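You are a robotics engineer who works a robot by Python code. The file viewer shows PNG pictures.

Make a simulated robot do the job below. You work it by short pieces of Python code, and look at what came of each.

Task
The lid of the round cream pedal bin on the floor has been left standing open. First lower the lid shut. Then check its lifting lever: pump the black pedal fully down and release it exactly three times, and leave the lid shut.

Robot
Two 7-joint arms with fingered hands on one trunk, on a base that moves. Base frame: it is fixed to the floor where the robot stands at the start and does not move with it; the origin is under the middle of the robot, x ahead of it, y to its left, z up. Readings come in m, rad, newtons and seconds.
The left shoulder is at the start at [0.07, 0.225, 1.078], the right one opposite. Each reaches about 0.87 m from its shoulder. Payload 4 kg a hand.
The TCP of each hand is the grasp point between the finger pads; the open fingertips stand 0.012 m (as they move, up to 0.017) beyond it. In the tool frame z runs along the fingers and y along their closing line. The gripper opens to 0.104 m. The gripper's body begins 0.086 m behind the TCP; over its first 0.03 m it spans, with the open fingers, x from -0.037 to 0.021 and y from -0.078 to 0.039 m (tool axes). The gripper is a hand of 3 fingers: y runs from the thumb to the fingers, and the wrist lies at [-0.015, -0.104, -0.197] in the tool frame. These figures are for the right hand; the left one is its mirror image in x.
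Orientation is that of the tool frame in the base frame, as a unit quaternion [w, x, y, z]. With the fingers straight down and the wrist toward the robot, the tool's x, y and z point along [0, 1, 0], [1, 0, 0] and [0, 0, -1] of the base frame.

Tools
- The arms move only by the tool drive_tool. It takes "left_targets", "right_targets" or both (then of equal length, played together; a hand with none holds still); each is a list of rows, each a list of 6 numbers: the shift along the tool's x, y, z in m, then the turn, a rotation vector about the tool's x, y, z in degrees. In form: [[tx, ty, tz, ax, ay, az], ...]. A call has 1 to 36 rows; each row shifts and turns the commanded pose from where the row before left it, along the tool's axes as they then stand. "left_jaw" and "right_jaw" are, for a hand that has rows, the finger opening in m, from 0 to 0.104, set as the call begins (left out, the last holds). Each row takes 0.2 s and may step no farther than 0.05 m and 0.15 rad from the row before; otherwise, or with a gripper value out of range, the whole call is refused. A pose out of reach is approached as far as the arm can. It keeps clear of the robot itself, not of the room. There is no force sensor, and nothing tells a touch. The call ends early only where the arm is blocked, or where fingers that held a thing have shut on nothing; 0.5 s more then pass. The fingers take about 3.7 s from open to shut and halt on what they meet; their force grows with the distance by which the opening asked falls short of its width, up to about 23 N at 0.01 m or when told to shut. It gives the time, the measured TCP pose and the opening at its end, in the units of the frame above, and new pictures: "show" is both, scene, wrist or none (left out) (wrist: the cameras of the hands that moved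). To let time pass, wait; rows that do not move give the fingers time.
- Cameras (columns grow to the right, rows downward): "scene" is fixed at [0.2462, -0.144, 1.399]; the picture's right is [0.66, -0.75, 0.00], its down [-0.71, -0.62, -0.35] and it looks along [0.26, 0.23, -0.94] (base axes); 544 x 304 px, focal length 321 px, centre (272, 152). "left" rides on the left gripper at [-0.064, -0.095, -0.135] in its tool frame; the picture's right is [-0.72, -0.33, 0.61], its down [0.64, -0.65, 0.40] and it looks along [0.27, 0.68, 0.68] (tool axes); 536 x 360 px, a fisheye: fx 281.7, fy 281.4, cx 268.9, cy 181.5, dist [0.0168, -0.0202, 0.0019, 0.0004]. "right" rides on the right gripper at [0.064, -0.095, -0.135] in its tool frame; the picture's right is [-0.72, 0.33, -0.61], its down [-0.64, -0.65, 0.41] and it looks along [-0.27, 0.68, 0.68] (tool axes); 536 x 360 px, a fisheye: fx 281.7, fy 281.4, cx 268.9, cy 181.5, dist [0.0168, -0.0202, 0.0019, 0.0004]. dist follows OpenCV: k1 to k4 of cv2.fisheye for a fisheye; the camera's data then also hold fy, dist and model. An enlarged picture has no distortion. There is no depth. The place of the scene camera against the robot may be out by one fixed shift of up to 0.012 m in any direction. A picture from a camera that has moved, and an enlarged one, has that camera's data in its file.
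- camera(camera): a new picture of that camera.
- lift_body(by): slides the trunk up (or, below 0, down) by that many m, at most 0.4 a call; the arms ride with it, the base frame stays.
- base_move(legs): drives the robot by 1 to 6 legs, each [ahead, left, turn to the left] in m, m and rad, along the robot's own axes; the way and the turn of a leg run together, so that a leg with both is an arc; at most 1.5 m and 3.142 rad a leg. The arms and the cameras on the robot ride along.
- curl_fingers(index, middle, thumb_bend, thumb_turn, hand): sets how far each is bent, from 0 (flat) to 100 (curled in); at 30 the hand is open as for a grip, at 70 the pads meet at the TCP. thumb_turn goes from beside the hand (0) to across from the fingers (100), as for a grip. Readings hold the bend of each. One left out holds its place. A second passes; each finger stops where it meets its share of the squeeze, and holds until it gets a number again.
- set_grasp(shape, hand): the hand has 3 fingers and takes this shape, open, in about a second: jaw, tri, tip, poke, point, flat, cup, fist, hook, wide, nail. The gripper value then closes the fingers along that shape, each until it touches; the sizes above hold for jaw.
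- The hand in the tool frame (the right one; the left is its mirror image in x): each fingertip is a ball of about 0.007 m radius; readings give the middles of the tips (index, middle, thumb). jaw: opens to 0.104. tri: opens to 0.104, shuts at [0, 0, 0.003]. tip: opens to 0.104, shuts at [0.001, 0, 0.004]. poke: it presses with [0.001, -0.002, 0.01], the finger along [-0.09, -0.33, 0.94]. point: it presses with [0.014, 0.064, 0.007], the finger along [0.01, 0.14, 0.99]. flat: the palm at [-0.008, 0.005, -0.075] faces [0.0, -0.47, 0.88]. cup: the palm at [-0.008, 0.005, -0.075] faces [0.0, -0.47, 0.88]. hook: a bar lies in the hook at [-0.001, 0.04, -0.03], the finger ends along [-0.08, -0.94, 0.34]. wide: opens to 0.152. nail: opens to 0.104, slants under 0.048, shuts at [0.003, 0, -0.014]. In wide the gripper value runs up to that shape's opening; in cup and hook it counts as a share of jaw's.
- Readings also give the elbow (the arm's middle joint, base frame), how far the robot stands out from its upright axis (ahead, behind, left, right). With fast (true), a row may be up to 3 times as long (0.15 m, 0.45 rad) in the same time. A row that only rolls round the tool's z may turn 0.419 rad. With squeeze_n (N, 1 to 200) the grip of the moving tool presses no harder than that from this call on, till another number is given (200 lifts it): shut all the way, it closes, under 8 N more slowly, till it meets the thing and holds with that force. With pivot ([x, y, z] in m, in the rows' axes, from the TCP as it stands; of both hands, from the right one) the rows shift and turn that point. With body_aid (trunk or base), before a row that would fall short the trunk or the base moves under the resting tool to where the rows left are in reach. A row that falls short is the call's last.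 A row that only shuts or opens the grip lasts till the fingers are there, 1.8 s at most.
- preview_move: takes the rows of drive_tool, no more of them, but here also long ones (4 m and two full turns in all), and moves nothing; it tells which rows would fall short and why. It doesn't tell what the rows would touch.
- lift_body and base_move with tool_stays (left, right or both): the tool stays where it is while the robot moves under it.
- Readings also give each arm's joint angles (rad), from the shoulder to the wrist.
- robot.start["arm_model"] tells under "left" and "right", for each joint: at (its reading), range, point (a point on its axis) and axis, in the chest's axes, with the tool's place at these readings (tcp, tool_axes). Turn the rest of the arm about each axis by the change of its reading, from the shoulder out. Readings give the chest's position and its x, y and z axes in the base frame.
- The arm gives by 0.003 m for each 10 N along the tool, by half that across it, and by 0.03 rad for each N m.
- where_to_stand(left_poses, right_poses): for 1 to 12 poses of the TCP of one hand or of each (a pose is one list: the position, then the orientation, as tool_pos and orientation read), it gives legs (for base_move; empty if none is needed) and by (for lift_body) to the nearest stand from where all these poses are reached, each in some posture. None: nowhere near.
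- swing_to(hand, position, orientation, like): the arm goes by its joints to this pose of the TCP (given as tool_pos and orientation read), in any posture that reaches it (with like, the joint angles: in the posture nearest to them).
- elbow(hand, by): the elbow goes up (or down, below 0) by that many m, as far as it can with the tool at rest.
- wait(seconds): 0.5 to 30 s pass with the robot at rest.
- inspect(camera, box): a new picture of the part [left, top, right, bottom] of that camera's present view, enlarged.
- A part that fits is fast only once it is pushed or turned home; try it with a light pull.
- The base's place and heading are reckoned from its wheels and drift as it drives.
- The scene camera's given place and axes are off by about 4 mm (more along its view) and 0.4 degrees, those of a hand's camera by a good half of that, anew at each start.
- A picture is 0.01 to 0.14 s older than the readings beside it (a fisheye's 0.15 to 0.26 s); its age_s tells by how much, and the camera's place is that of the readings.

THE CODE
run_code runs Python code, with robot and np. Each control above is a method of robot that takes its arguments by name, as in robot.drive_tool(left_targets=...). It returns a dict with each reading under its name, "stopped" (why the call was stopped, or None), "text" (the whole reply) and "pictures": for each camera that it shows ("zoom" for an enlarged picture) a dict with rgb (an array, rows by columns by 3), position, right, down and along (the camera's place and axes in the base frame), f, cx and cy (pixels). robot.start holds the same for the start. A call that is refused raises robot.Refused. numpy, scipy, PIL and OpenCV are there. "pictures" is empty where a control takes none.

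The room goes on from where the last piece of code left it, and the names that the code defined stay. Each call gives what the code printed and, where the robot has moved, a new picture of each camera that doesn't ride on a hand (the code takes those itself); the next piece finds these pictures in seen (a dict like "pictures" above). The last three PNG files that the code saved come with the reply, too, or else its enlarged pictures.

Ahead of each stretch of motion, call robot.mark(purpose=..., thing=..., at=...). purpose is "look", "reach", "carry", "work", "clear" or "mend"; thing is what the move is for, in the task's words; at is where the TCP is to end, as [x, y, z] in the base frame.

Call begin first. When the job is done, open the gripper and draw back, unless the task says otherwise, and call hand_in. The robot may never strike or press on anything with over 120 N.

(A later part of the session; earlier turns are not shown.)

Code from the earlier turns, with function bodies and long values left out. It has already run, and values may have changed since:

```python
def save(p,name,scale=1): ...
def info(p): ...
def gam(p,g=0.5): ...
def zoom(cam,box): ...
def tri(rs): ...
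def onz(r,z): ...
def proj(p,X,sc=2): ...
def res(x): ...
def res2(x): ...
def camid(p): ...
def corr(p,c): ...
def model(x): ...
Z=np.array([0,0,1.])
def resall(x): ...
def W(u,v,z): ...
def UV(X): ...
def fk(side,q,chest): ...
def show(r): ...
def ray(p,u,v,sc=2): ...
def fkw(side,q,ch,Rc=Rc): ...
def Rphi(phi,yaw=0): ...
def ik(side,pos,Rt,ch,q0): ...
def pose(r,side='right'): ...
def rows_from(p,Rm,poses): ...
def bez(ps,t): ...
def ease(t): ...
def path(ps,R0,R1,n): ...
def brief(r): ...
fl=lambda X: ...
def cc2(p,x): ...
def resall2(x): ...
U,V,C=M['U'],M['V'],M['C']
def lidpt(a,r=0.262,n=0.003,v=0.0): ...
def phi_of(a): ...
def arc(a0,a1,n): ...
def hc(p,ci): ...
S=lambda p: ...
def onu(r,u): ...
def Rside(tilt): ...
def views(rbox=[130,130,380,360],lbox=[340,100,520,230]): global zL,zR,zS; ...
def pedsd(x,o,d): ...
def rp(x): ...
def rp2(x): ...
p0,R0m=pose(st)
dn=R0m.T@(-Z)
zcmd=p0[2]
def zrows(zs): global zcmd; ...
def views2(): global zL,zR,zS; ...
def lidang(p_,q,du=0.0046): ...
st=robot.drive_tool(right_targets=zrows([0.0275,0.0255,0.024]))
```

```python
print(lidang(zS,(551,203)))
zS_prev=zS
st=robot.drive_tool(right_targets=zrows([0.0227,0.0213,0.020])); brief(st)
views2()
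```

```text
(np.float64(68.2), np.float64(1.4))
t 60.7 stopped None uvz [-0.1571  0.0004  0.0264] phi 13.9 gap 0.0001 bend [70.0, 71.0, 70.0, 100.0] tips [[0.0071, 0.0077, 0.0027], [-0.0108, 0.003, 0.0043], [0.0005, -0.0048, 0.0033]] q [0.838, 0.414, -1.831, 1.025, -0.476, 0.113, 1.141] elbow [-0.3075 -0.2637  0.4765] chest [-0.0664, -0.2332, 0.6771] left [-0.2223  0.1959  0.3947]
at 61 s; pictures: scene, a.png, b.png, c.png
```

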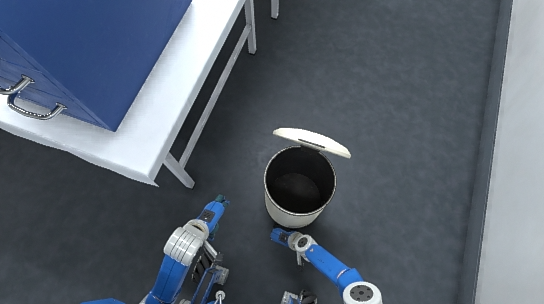

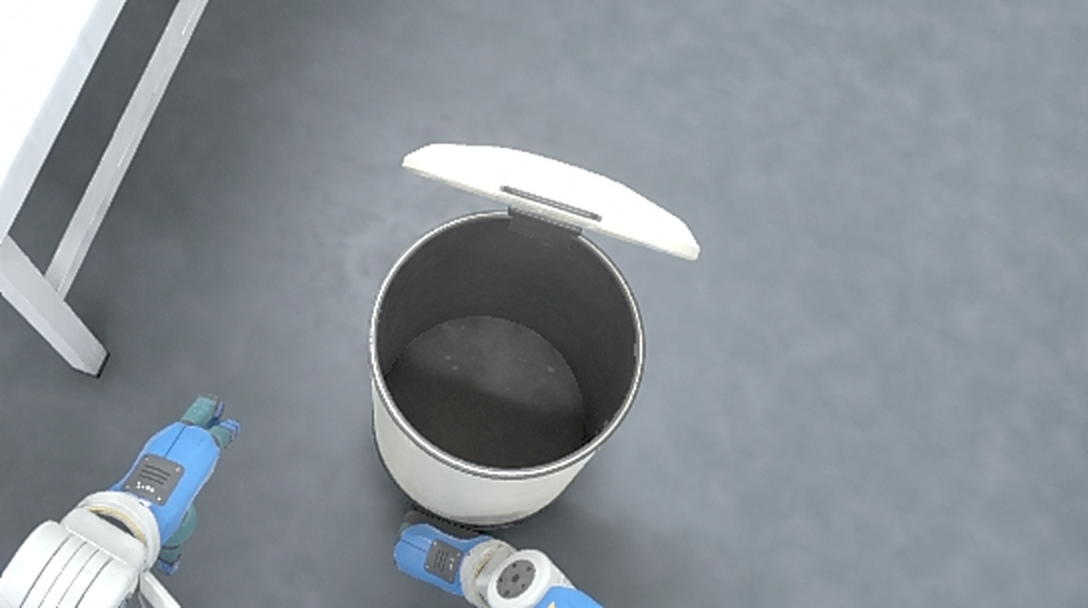

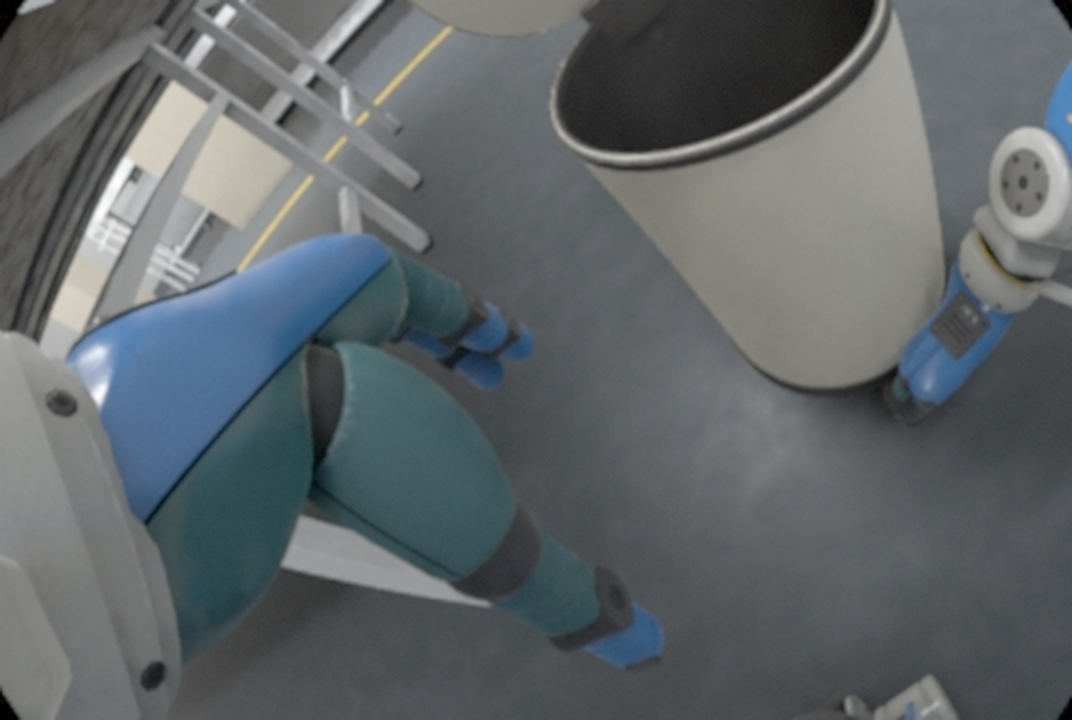

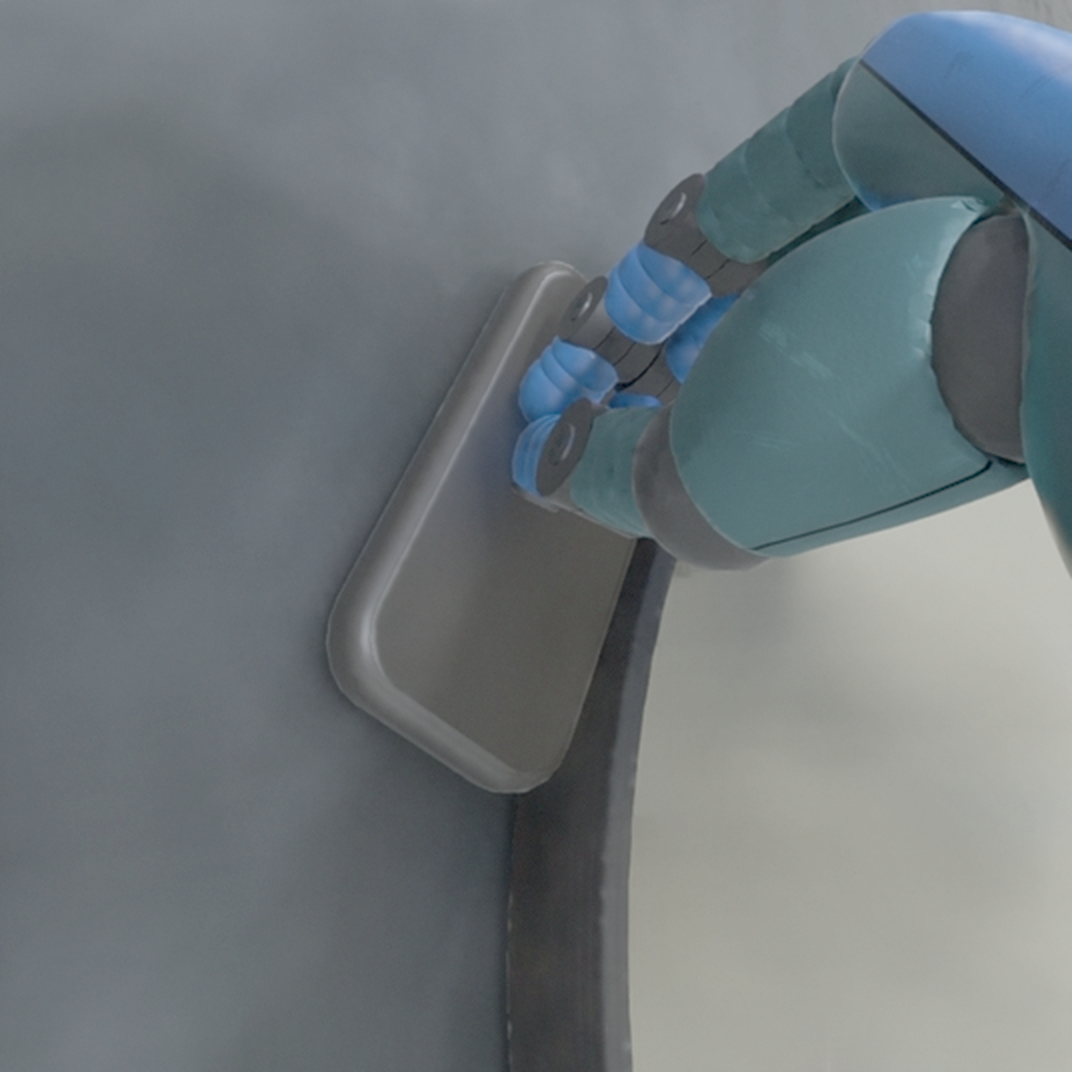

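```python
robot.mark(purpose='work',thing='black pedal (release 1 of 3)',at=fl(W(-0.156,0,0.065)))
def stroke(z1,n): 
    z0=zcmd; return zrows([z0+(z1-z0)*ease(i/n) for i in range(1,n+1)])
st=robot.drive_tool(right_targets=stroke(0.065,11)); brief(st)
views2()
```

```text
t 63.1 stopped None uvz [-0.1561  0.0011  0.0648] phi 14.0 gap 0.0001 bend [69.0, 71.0, 70.0, 100.0] tips [[0.0059, 0.0073, 0.0041], [-0.0108, 0.003, 0.0043], [-0.0008, -0.0061, 0.0024]] q [0.97, 0.494, -1.941, 1.23, -0.419, 0.014, 1.21] elbow [-0.2811 -0.2757  0.5144] chest [-0.0637, -0.2326, 0.677] left [-0.2217  0.1959  0.3942]
at 63 s; pictures: scene, a.png, b.png, c.png
```

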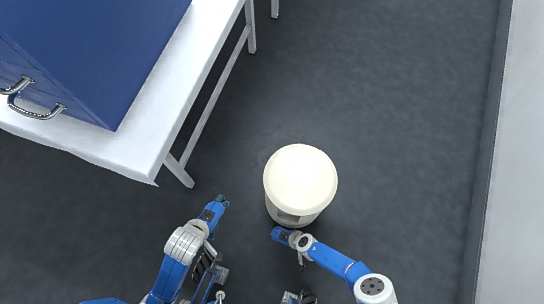

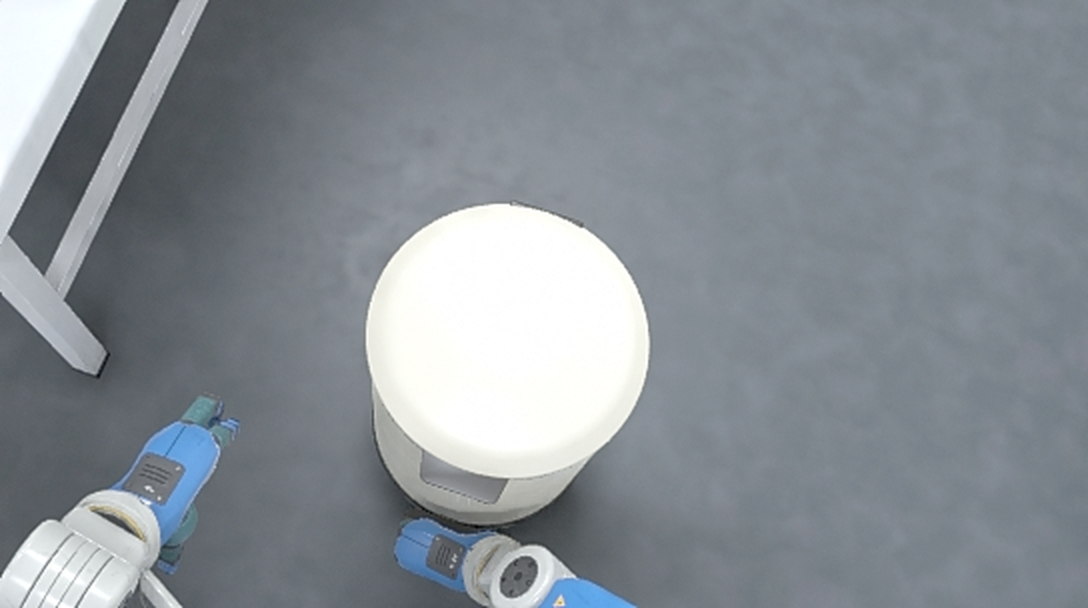

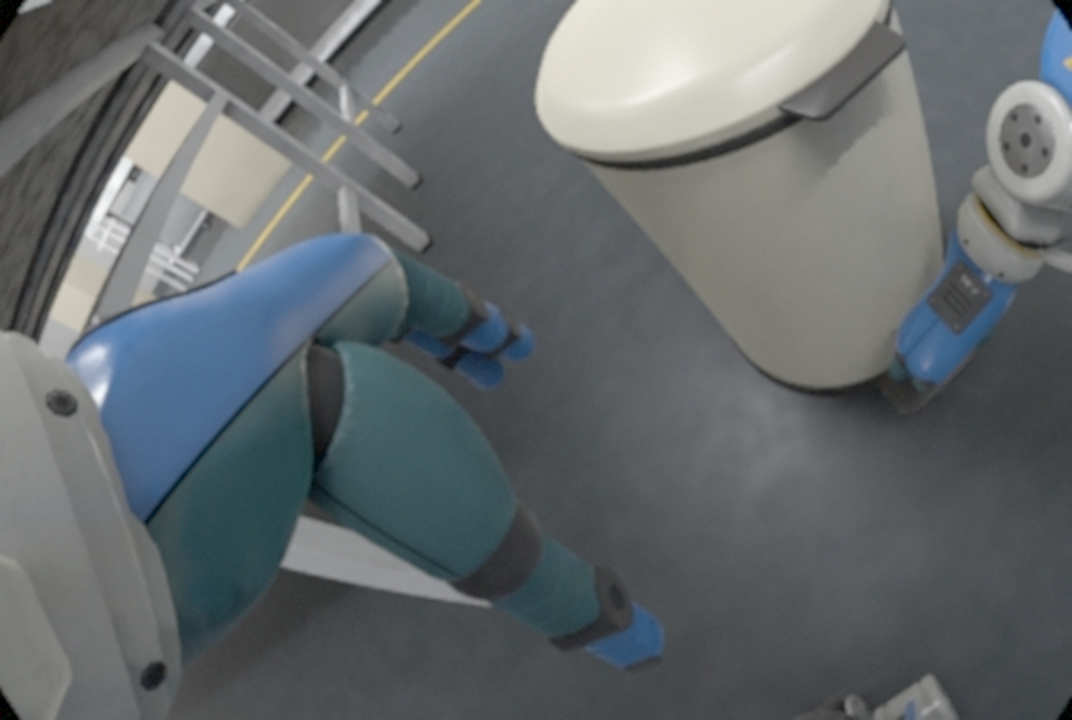

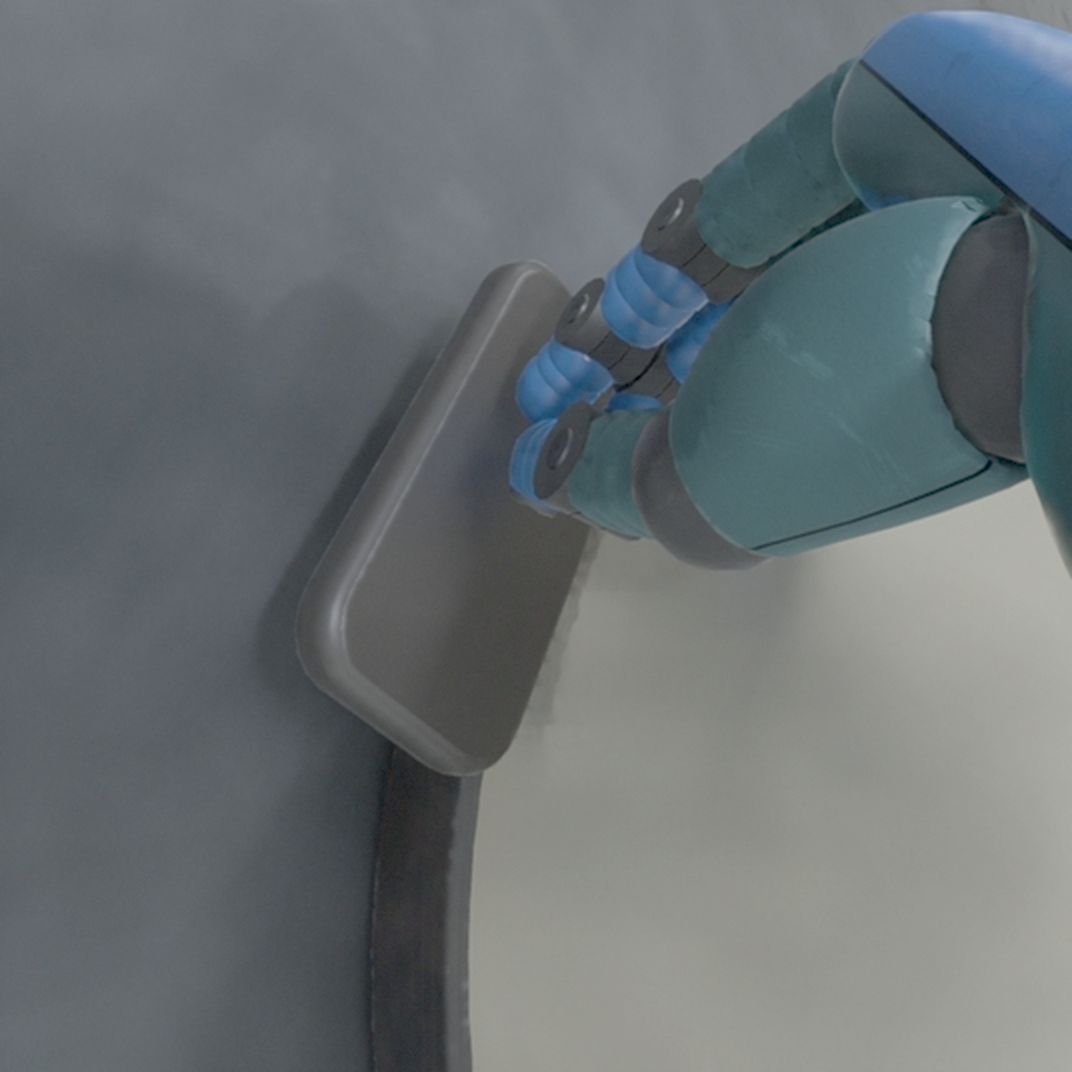

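```python
robot.mark(purpose='work',thing='black pedal (press 2 of 3)',at=fl(W(-0.156,0,0.027)))
st=robot.drive_tool(right_targets=stroke(0.0205,13)); brief(st)
zS=zoom('scene',[230,90,390,250]); save(gam(zS,0.6),'a.png',2)
```

```text
t 66.2 stopped None uvz [-0.1571  0.0033  0.028 ] phi 13.9 gap 0.0001 bend [71.0, 71.0, 70.0, 100.0] tips [[0.0041, 0.0043, 0.0044], [-0.0108, 0.003, 0.0043], [-0.0026, -0.007, 0.004]] q [0.836, 0.412, -1.827, 1.019, -0.459, 0.124, 1.122] elbow [-0.3054 -0.2606  0.4752] chest [-0.0647, -0.2332, 0.6768] left [-0.2223  0.1959  0.3948]
at 66 s; pictures: scene, a.png
```

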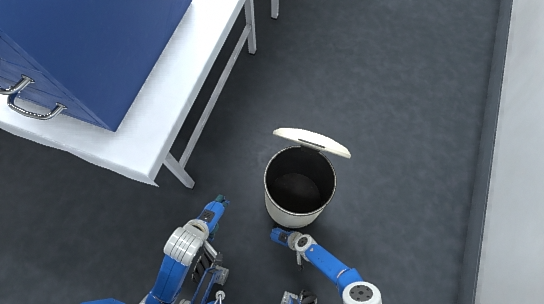

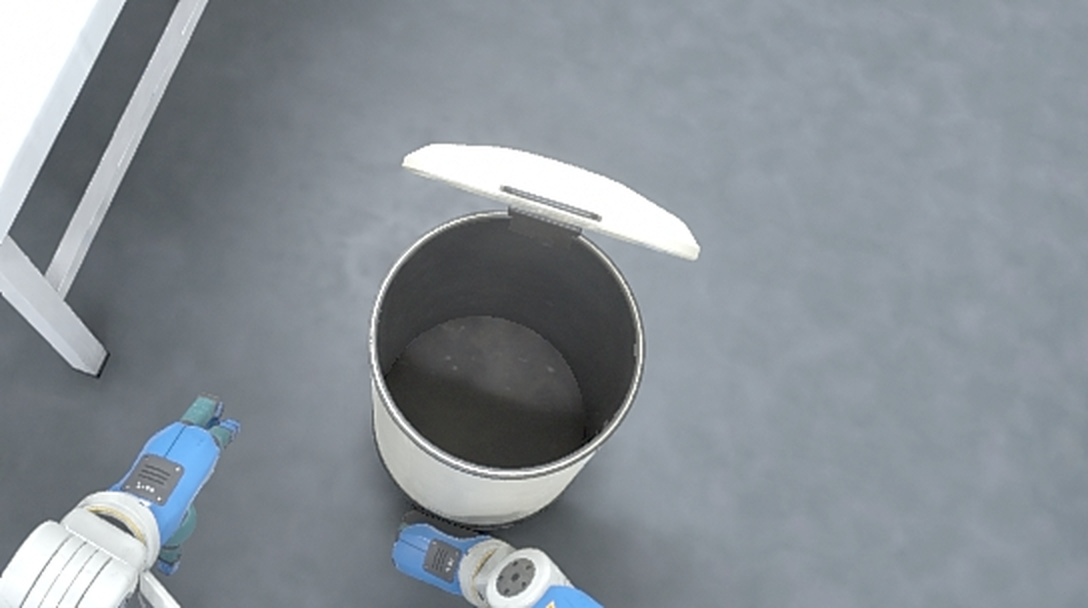

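```python
robot.mark(purpose='work',thing='black pedal (release 2 of 3)',at=fl(W(-0.156,0,0.065)))
st=robot.drive_tool(right_targets=stroke(0.065,11)); brief(st)
views2()
```

```text
t 68.9 stopped None uvz [-0.1585 -0.0001  0.0646] phi 14.1 gap 0.0001 bend [70.0, 71.0, 70.0, 100.0] tips [[0.0064, 0.0069, 0.0039], [-0.0108, 0.003, 0.0043], [-0.0001, -0.0065, 0.0038]] q [0.969, 0.501, -1.941, 1.236, -0.403, 0.014, 1.19] elbow [-0.2797 -0.2802  0.5165] chest [-0.0633, -0.2347, 0.6781] left [-0.2217  0.1959  0.3942]
at 69 s; pictures: scene, a.png, b.png, c.png
```

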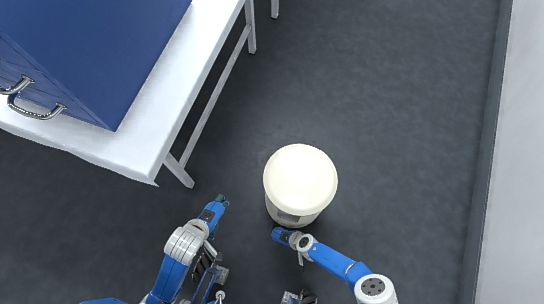

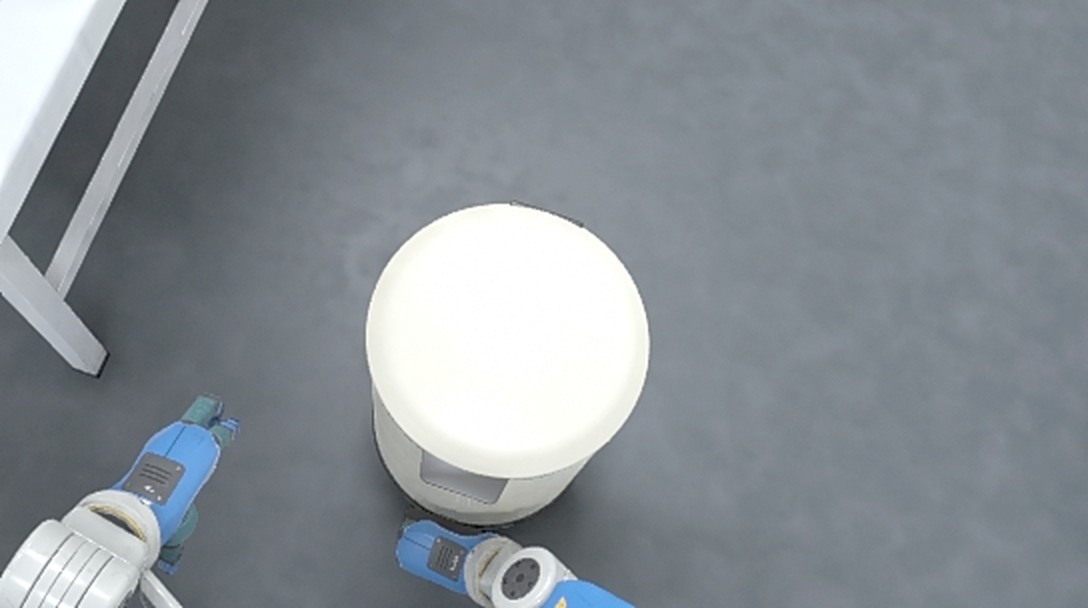

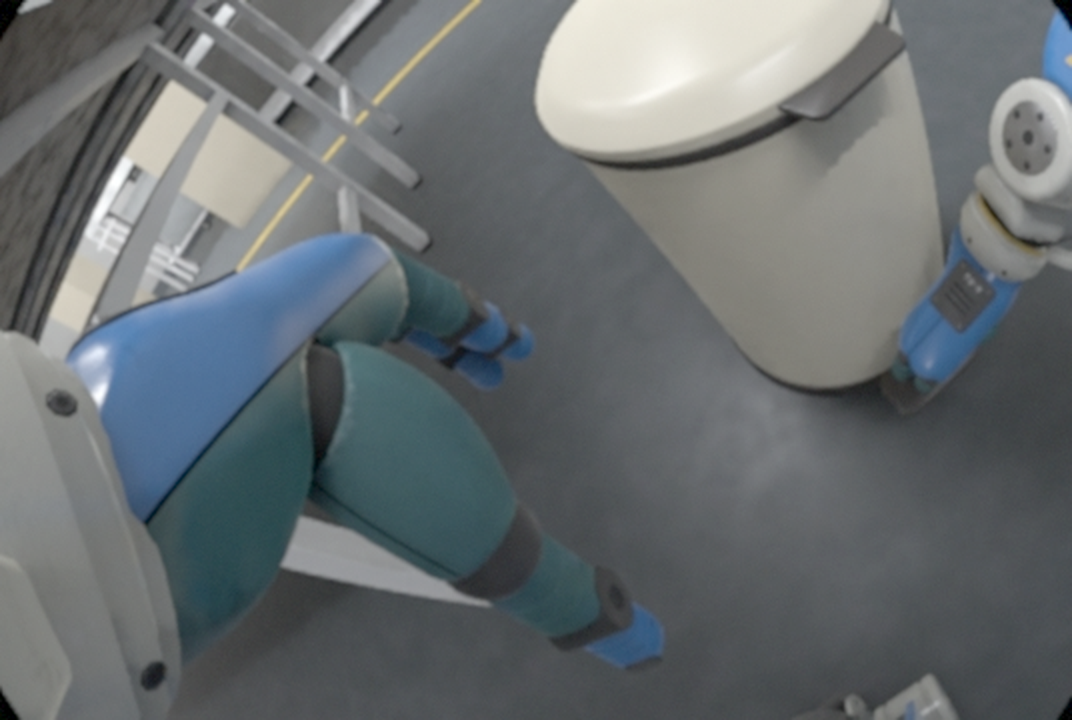

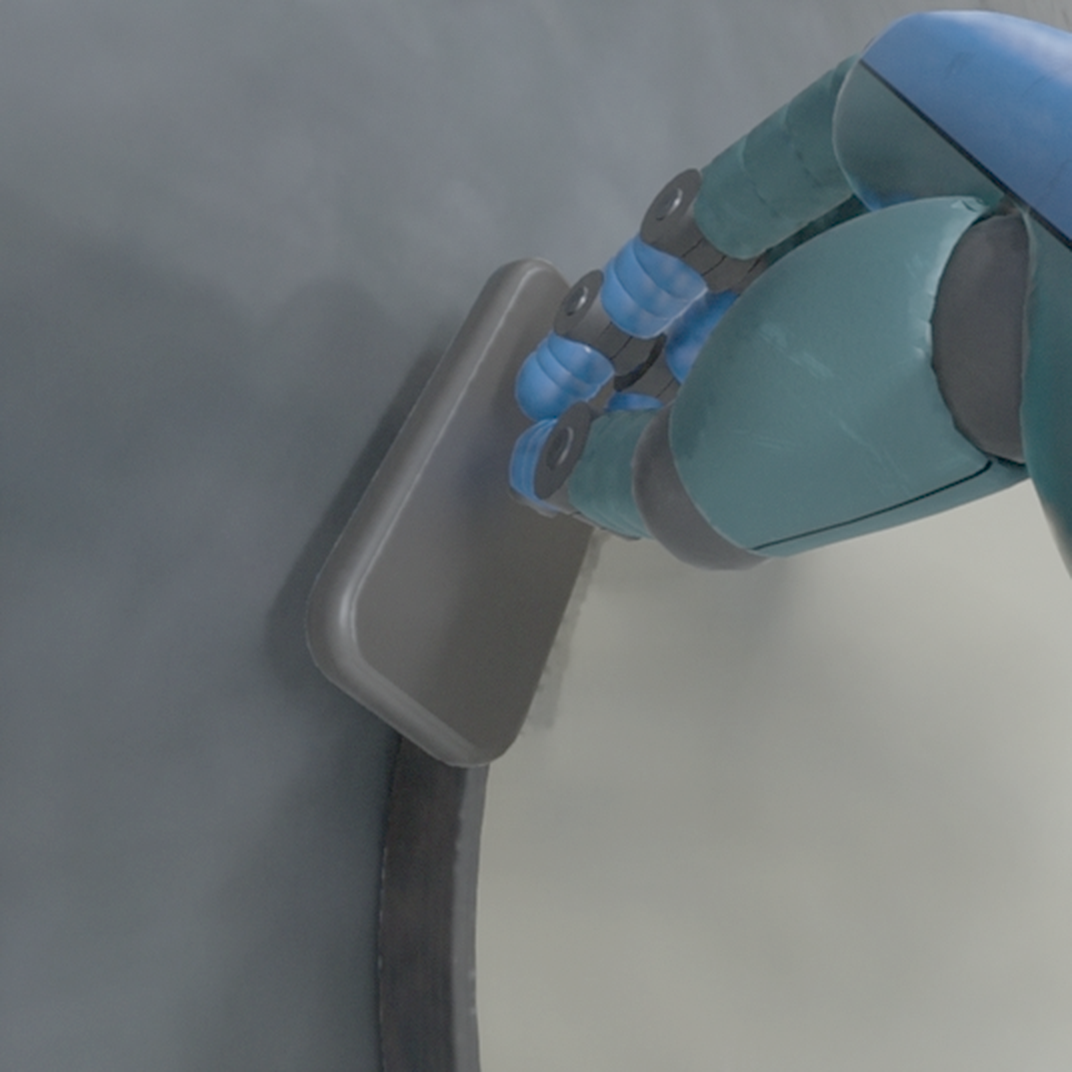

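```python
robot.mark(purpose='work',thing='black pedal (press 3 of 3)',at=fl(W(-0.156,0,0.027)))
st=robot.drive_tool(right_targets=stroke(0.0205,13)); brief(st)
zS=zoom('scene',[230,90,390,250]); save(gam(zS,0.6),'a.png',2)
```

```text
t 71.9 stopped None uvz [-0.156   0.0003  0.0282] phi 14.1 gap 0.0006 bend [70.0, 71.0, 70.0, 100.0] tips [[0.0082, 0.0068, 0.0032], [-0.0108, 0.003, 0.0043], [-0.0001, -0.0065, 0.0038]] q [0.833, 0.415, -1.819, 1.021, -0.545, 0.117, 1.201] elbow [-0.3063 -0.2627  0.4752] chest [-0.0658, -0.2332, 0.6783] left [-0.2222  0.1958  0.3949]
at 72 s; pictures: scene, a.png
```

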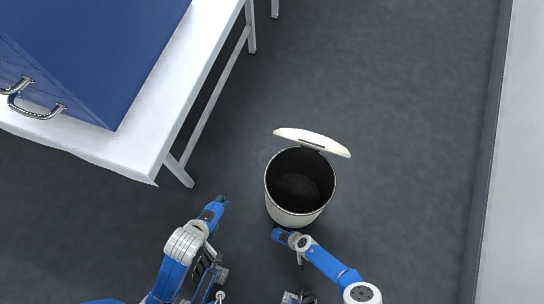

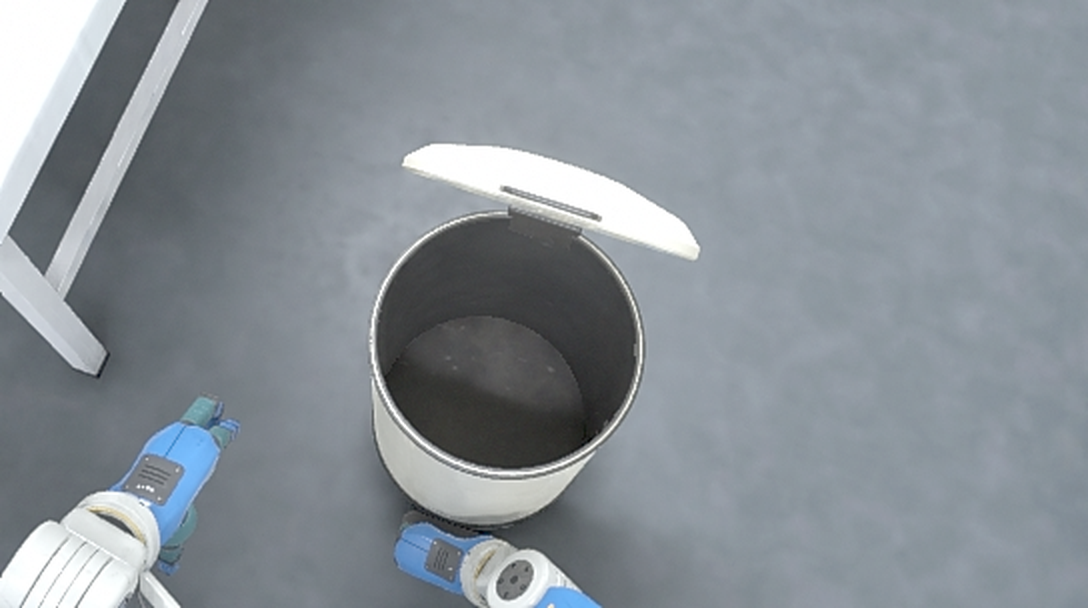

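```python
robot.mark(purpose='work',thing='black pedal (release 3 of 3)',at=fl(W(-0.156,0,0.072)))
st=robot.drive_tool(right_targets=stroke(0.072,12)); brief(st)
p,Rm=pose(st); fin=W(-0.255,-0.03,0.21)
rows=rows_from(p,Rm,path([p,W(-0.19,0,0.15),fin],Rm,Rm,10))
pv=robot.preview_move(right_targets=rows)['text']; print(pv); assert pv.startswith('every row')
robot.mark(purpose='clear',thing='black pedal',at=fl(fin))
st=robot.drive_tool(right_targets=rows,right_jaw=0.104); brief(st)
zS=zoom('scene',[240,125,360,245]); save(gam(zS,0.6),'a.png',2)
zl9=zoom('left',[260,0,500,220]); save(gam(zl9,0.7),'b.png',2)
R9=robot.camera(camera='right')['pictures']['right']; save(gam(R9,0.6),'c.png',2)
```

```text
t 74.6 stopped None uvz [-0.1591  0.0005  0.0728] phi 14.1 gap 0.005 bend [64.0, 71.0, 70.0, 100.0] tips [[0.0071, 0.0119, 0.0044], [-0.0108, 0.003, 0.0043], [-0.0001, -0.0065, 0.0038]] q [0.991, 0.508, -1.958, 1.265, -0.475, -0.003, 1.281] elbow [-0.2775 -0.2809  0.5202] chest [-0.065, -0.2327, 0.678] left [-0.2217  0.1959  0.3942]
every row is in reach
right fingertips at the last pose, as now bent (base frame): [[0.298, -0.141, 0.203], [0.317, -0.144, 0.208], [0.31, -0.156, 0.207]]
t 77.0 stopped None uvz [-0.2499 -0.0316  0.2099] phi 14.1 gap 0.0958 bend [31.0, 30.0, 34.0, 98.0] tips [[0.0066, 0.0576, 0.0036], [-0.011, 0.0584, 0.004], [0.0003, -0.0584, 0.0024]] q [1.368, 0.787, -2.238, 2.04, -0.342, -0.391, 1.309] elbow [-0.2509 -0.3332  0.6553] chest [-0.065, -0.2328, 0.6778] left [-0.2218  0.1958  0.3942]
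at 78 s; pictures: scene, a.png, b.png, c.png
```

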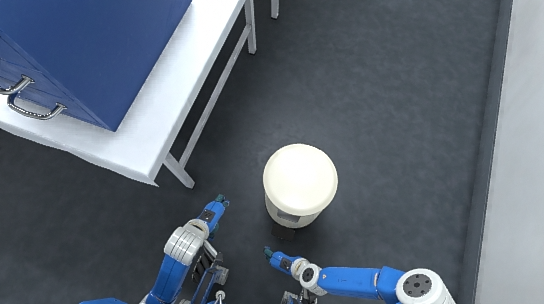

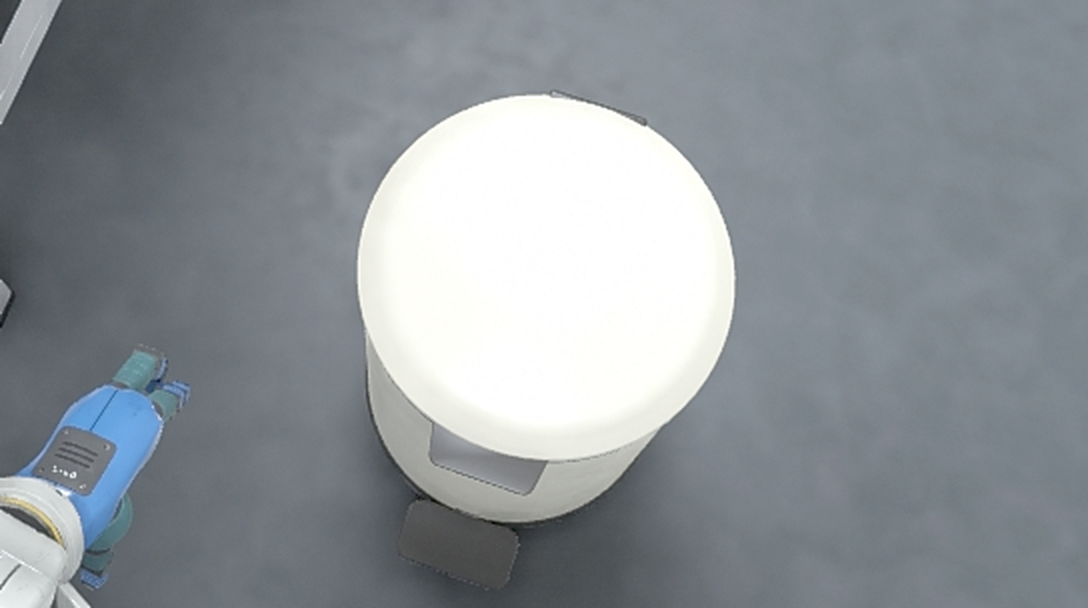

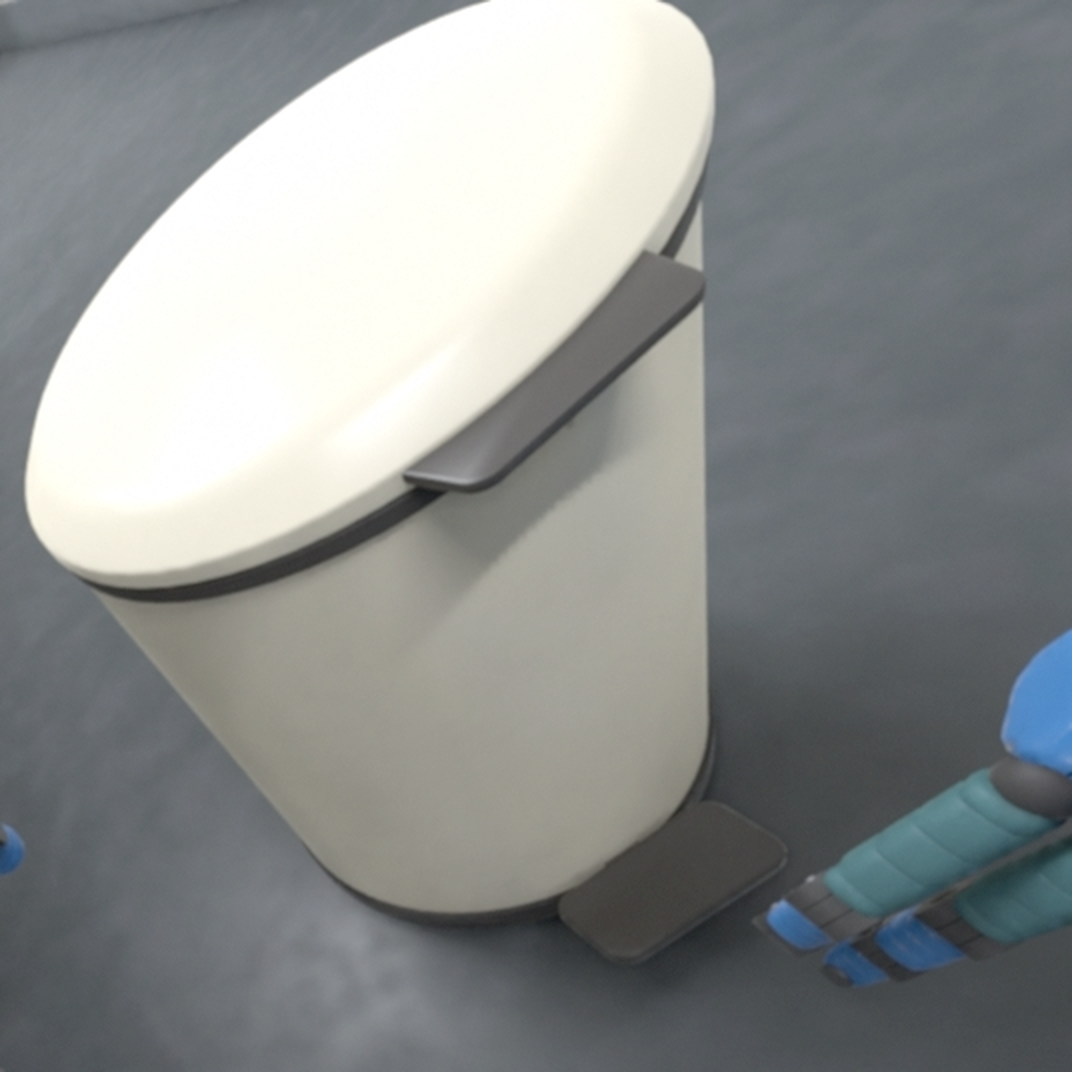

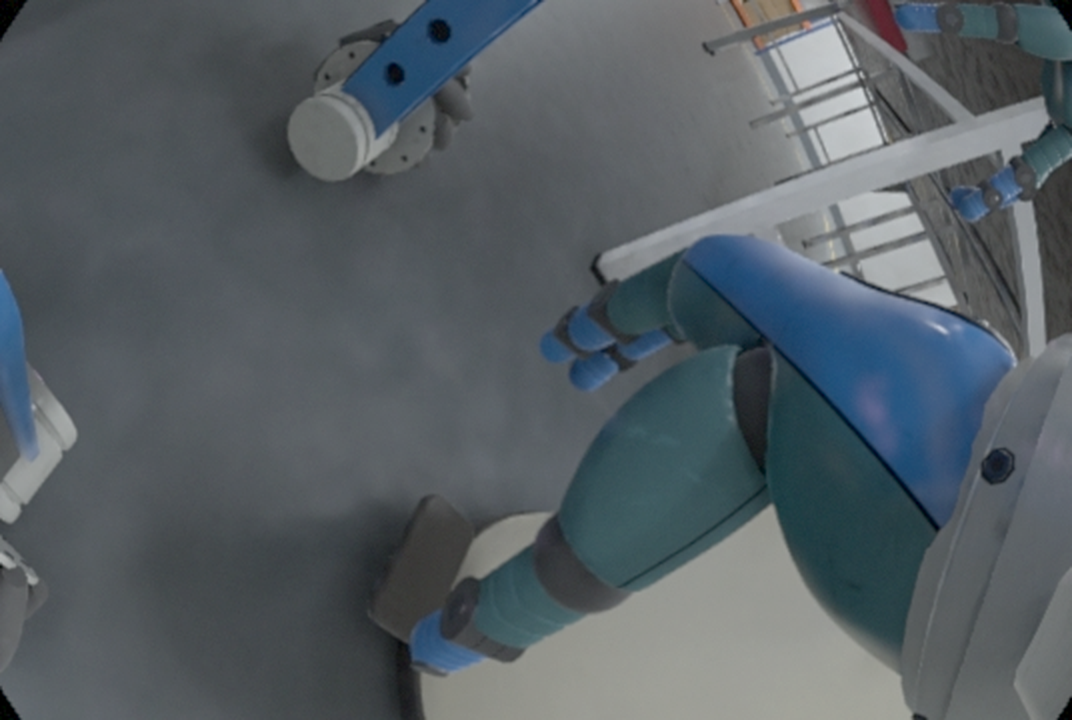

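Request:
hand_in()

```text
Handed in.
```

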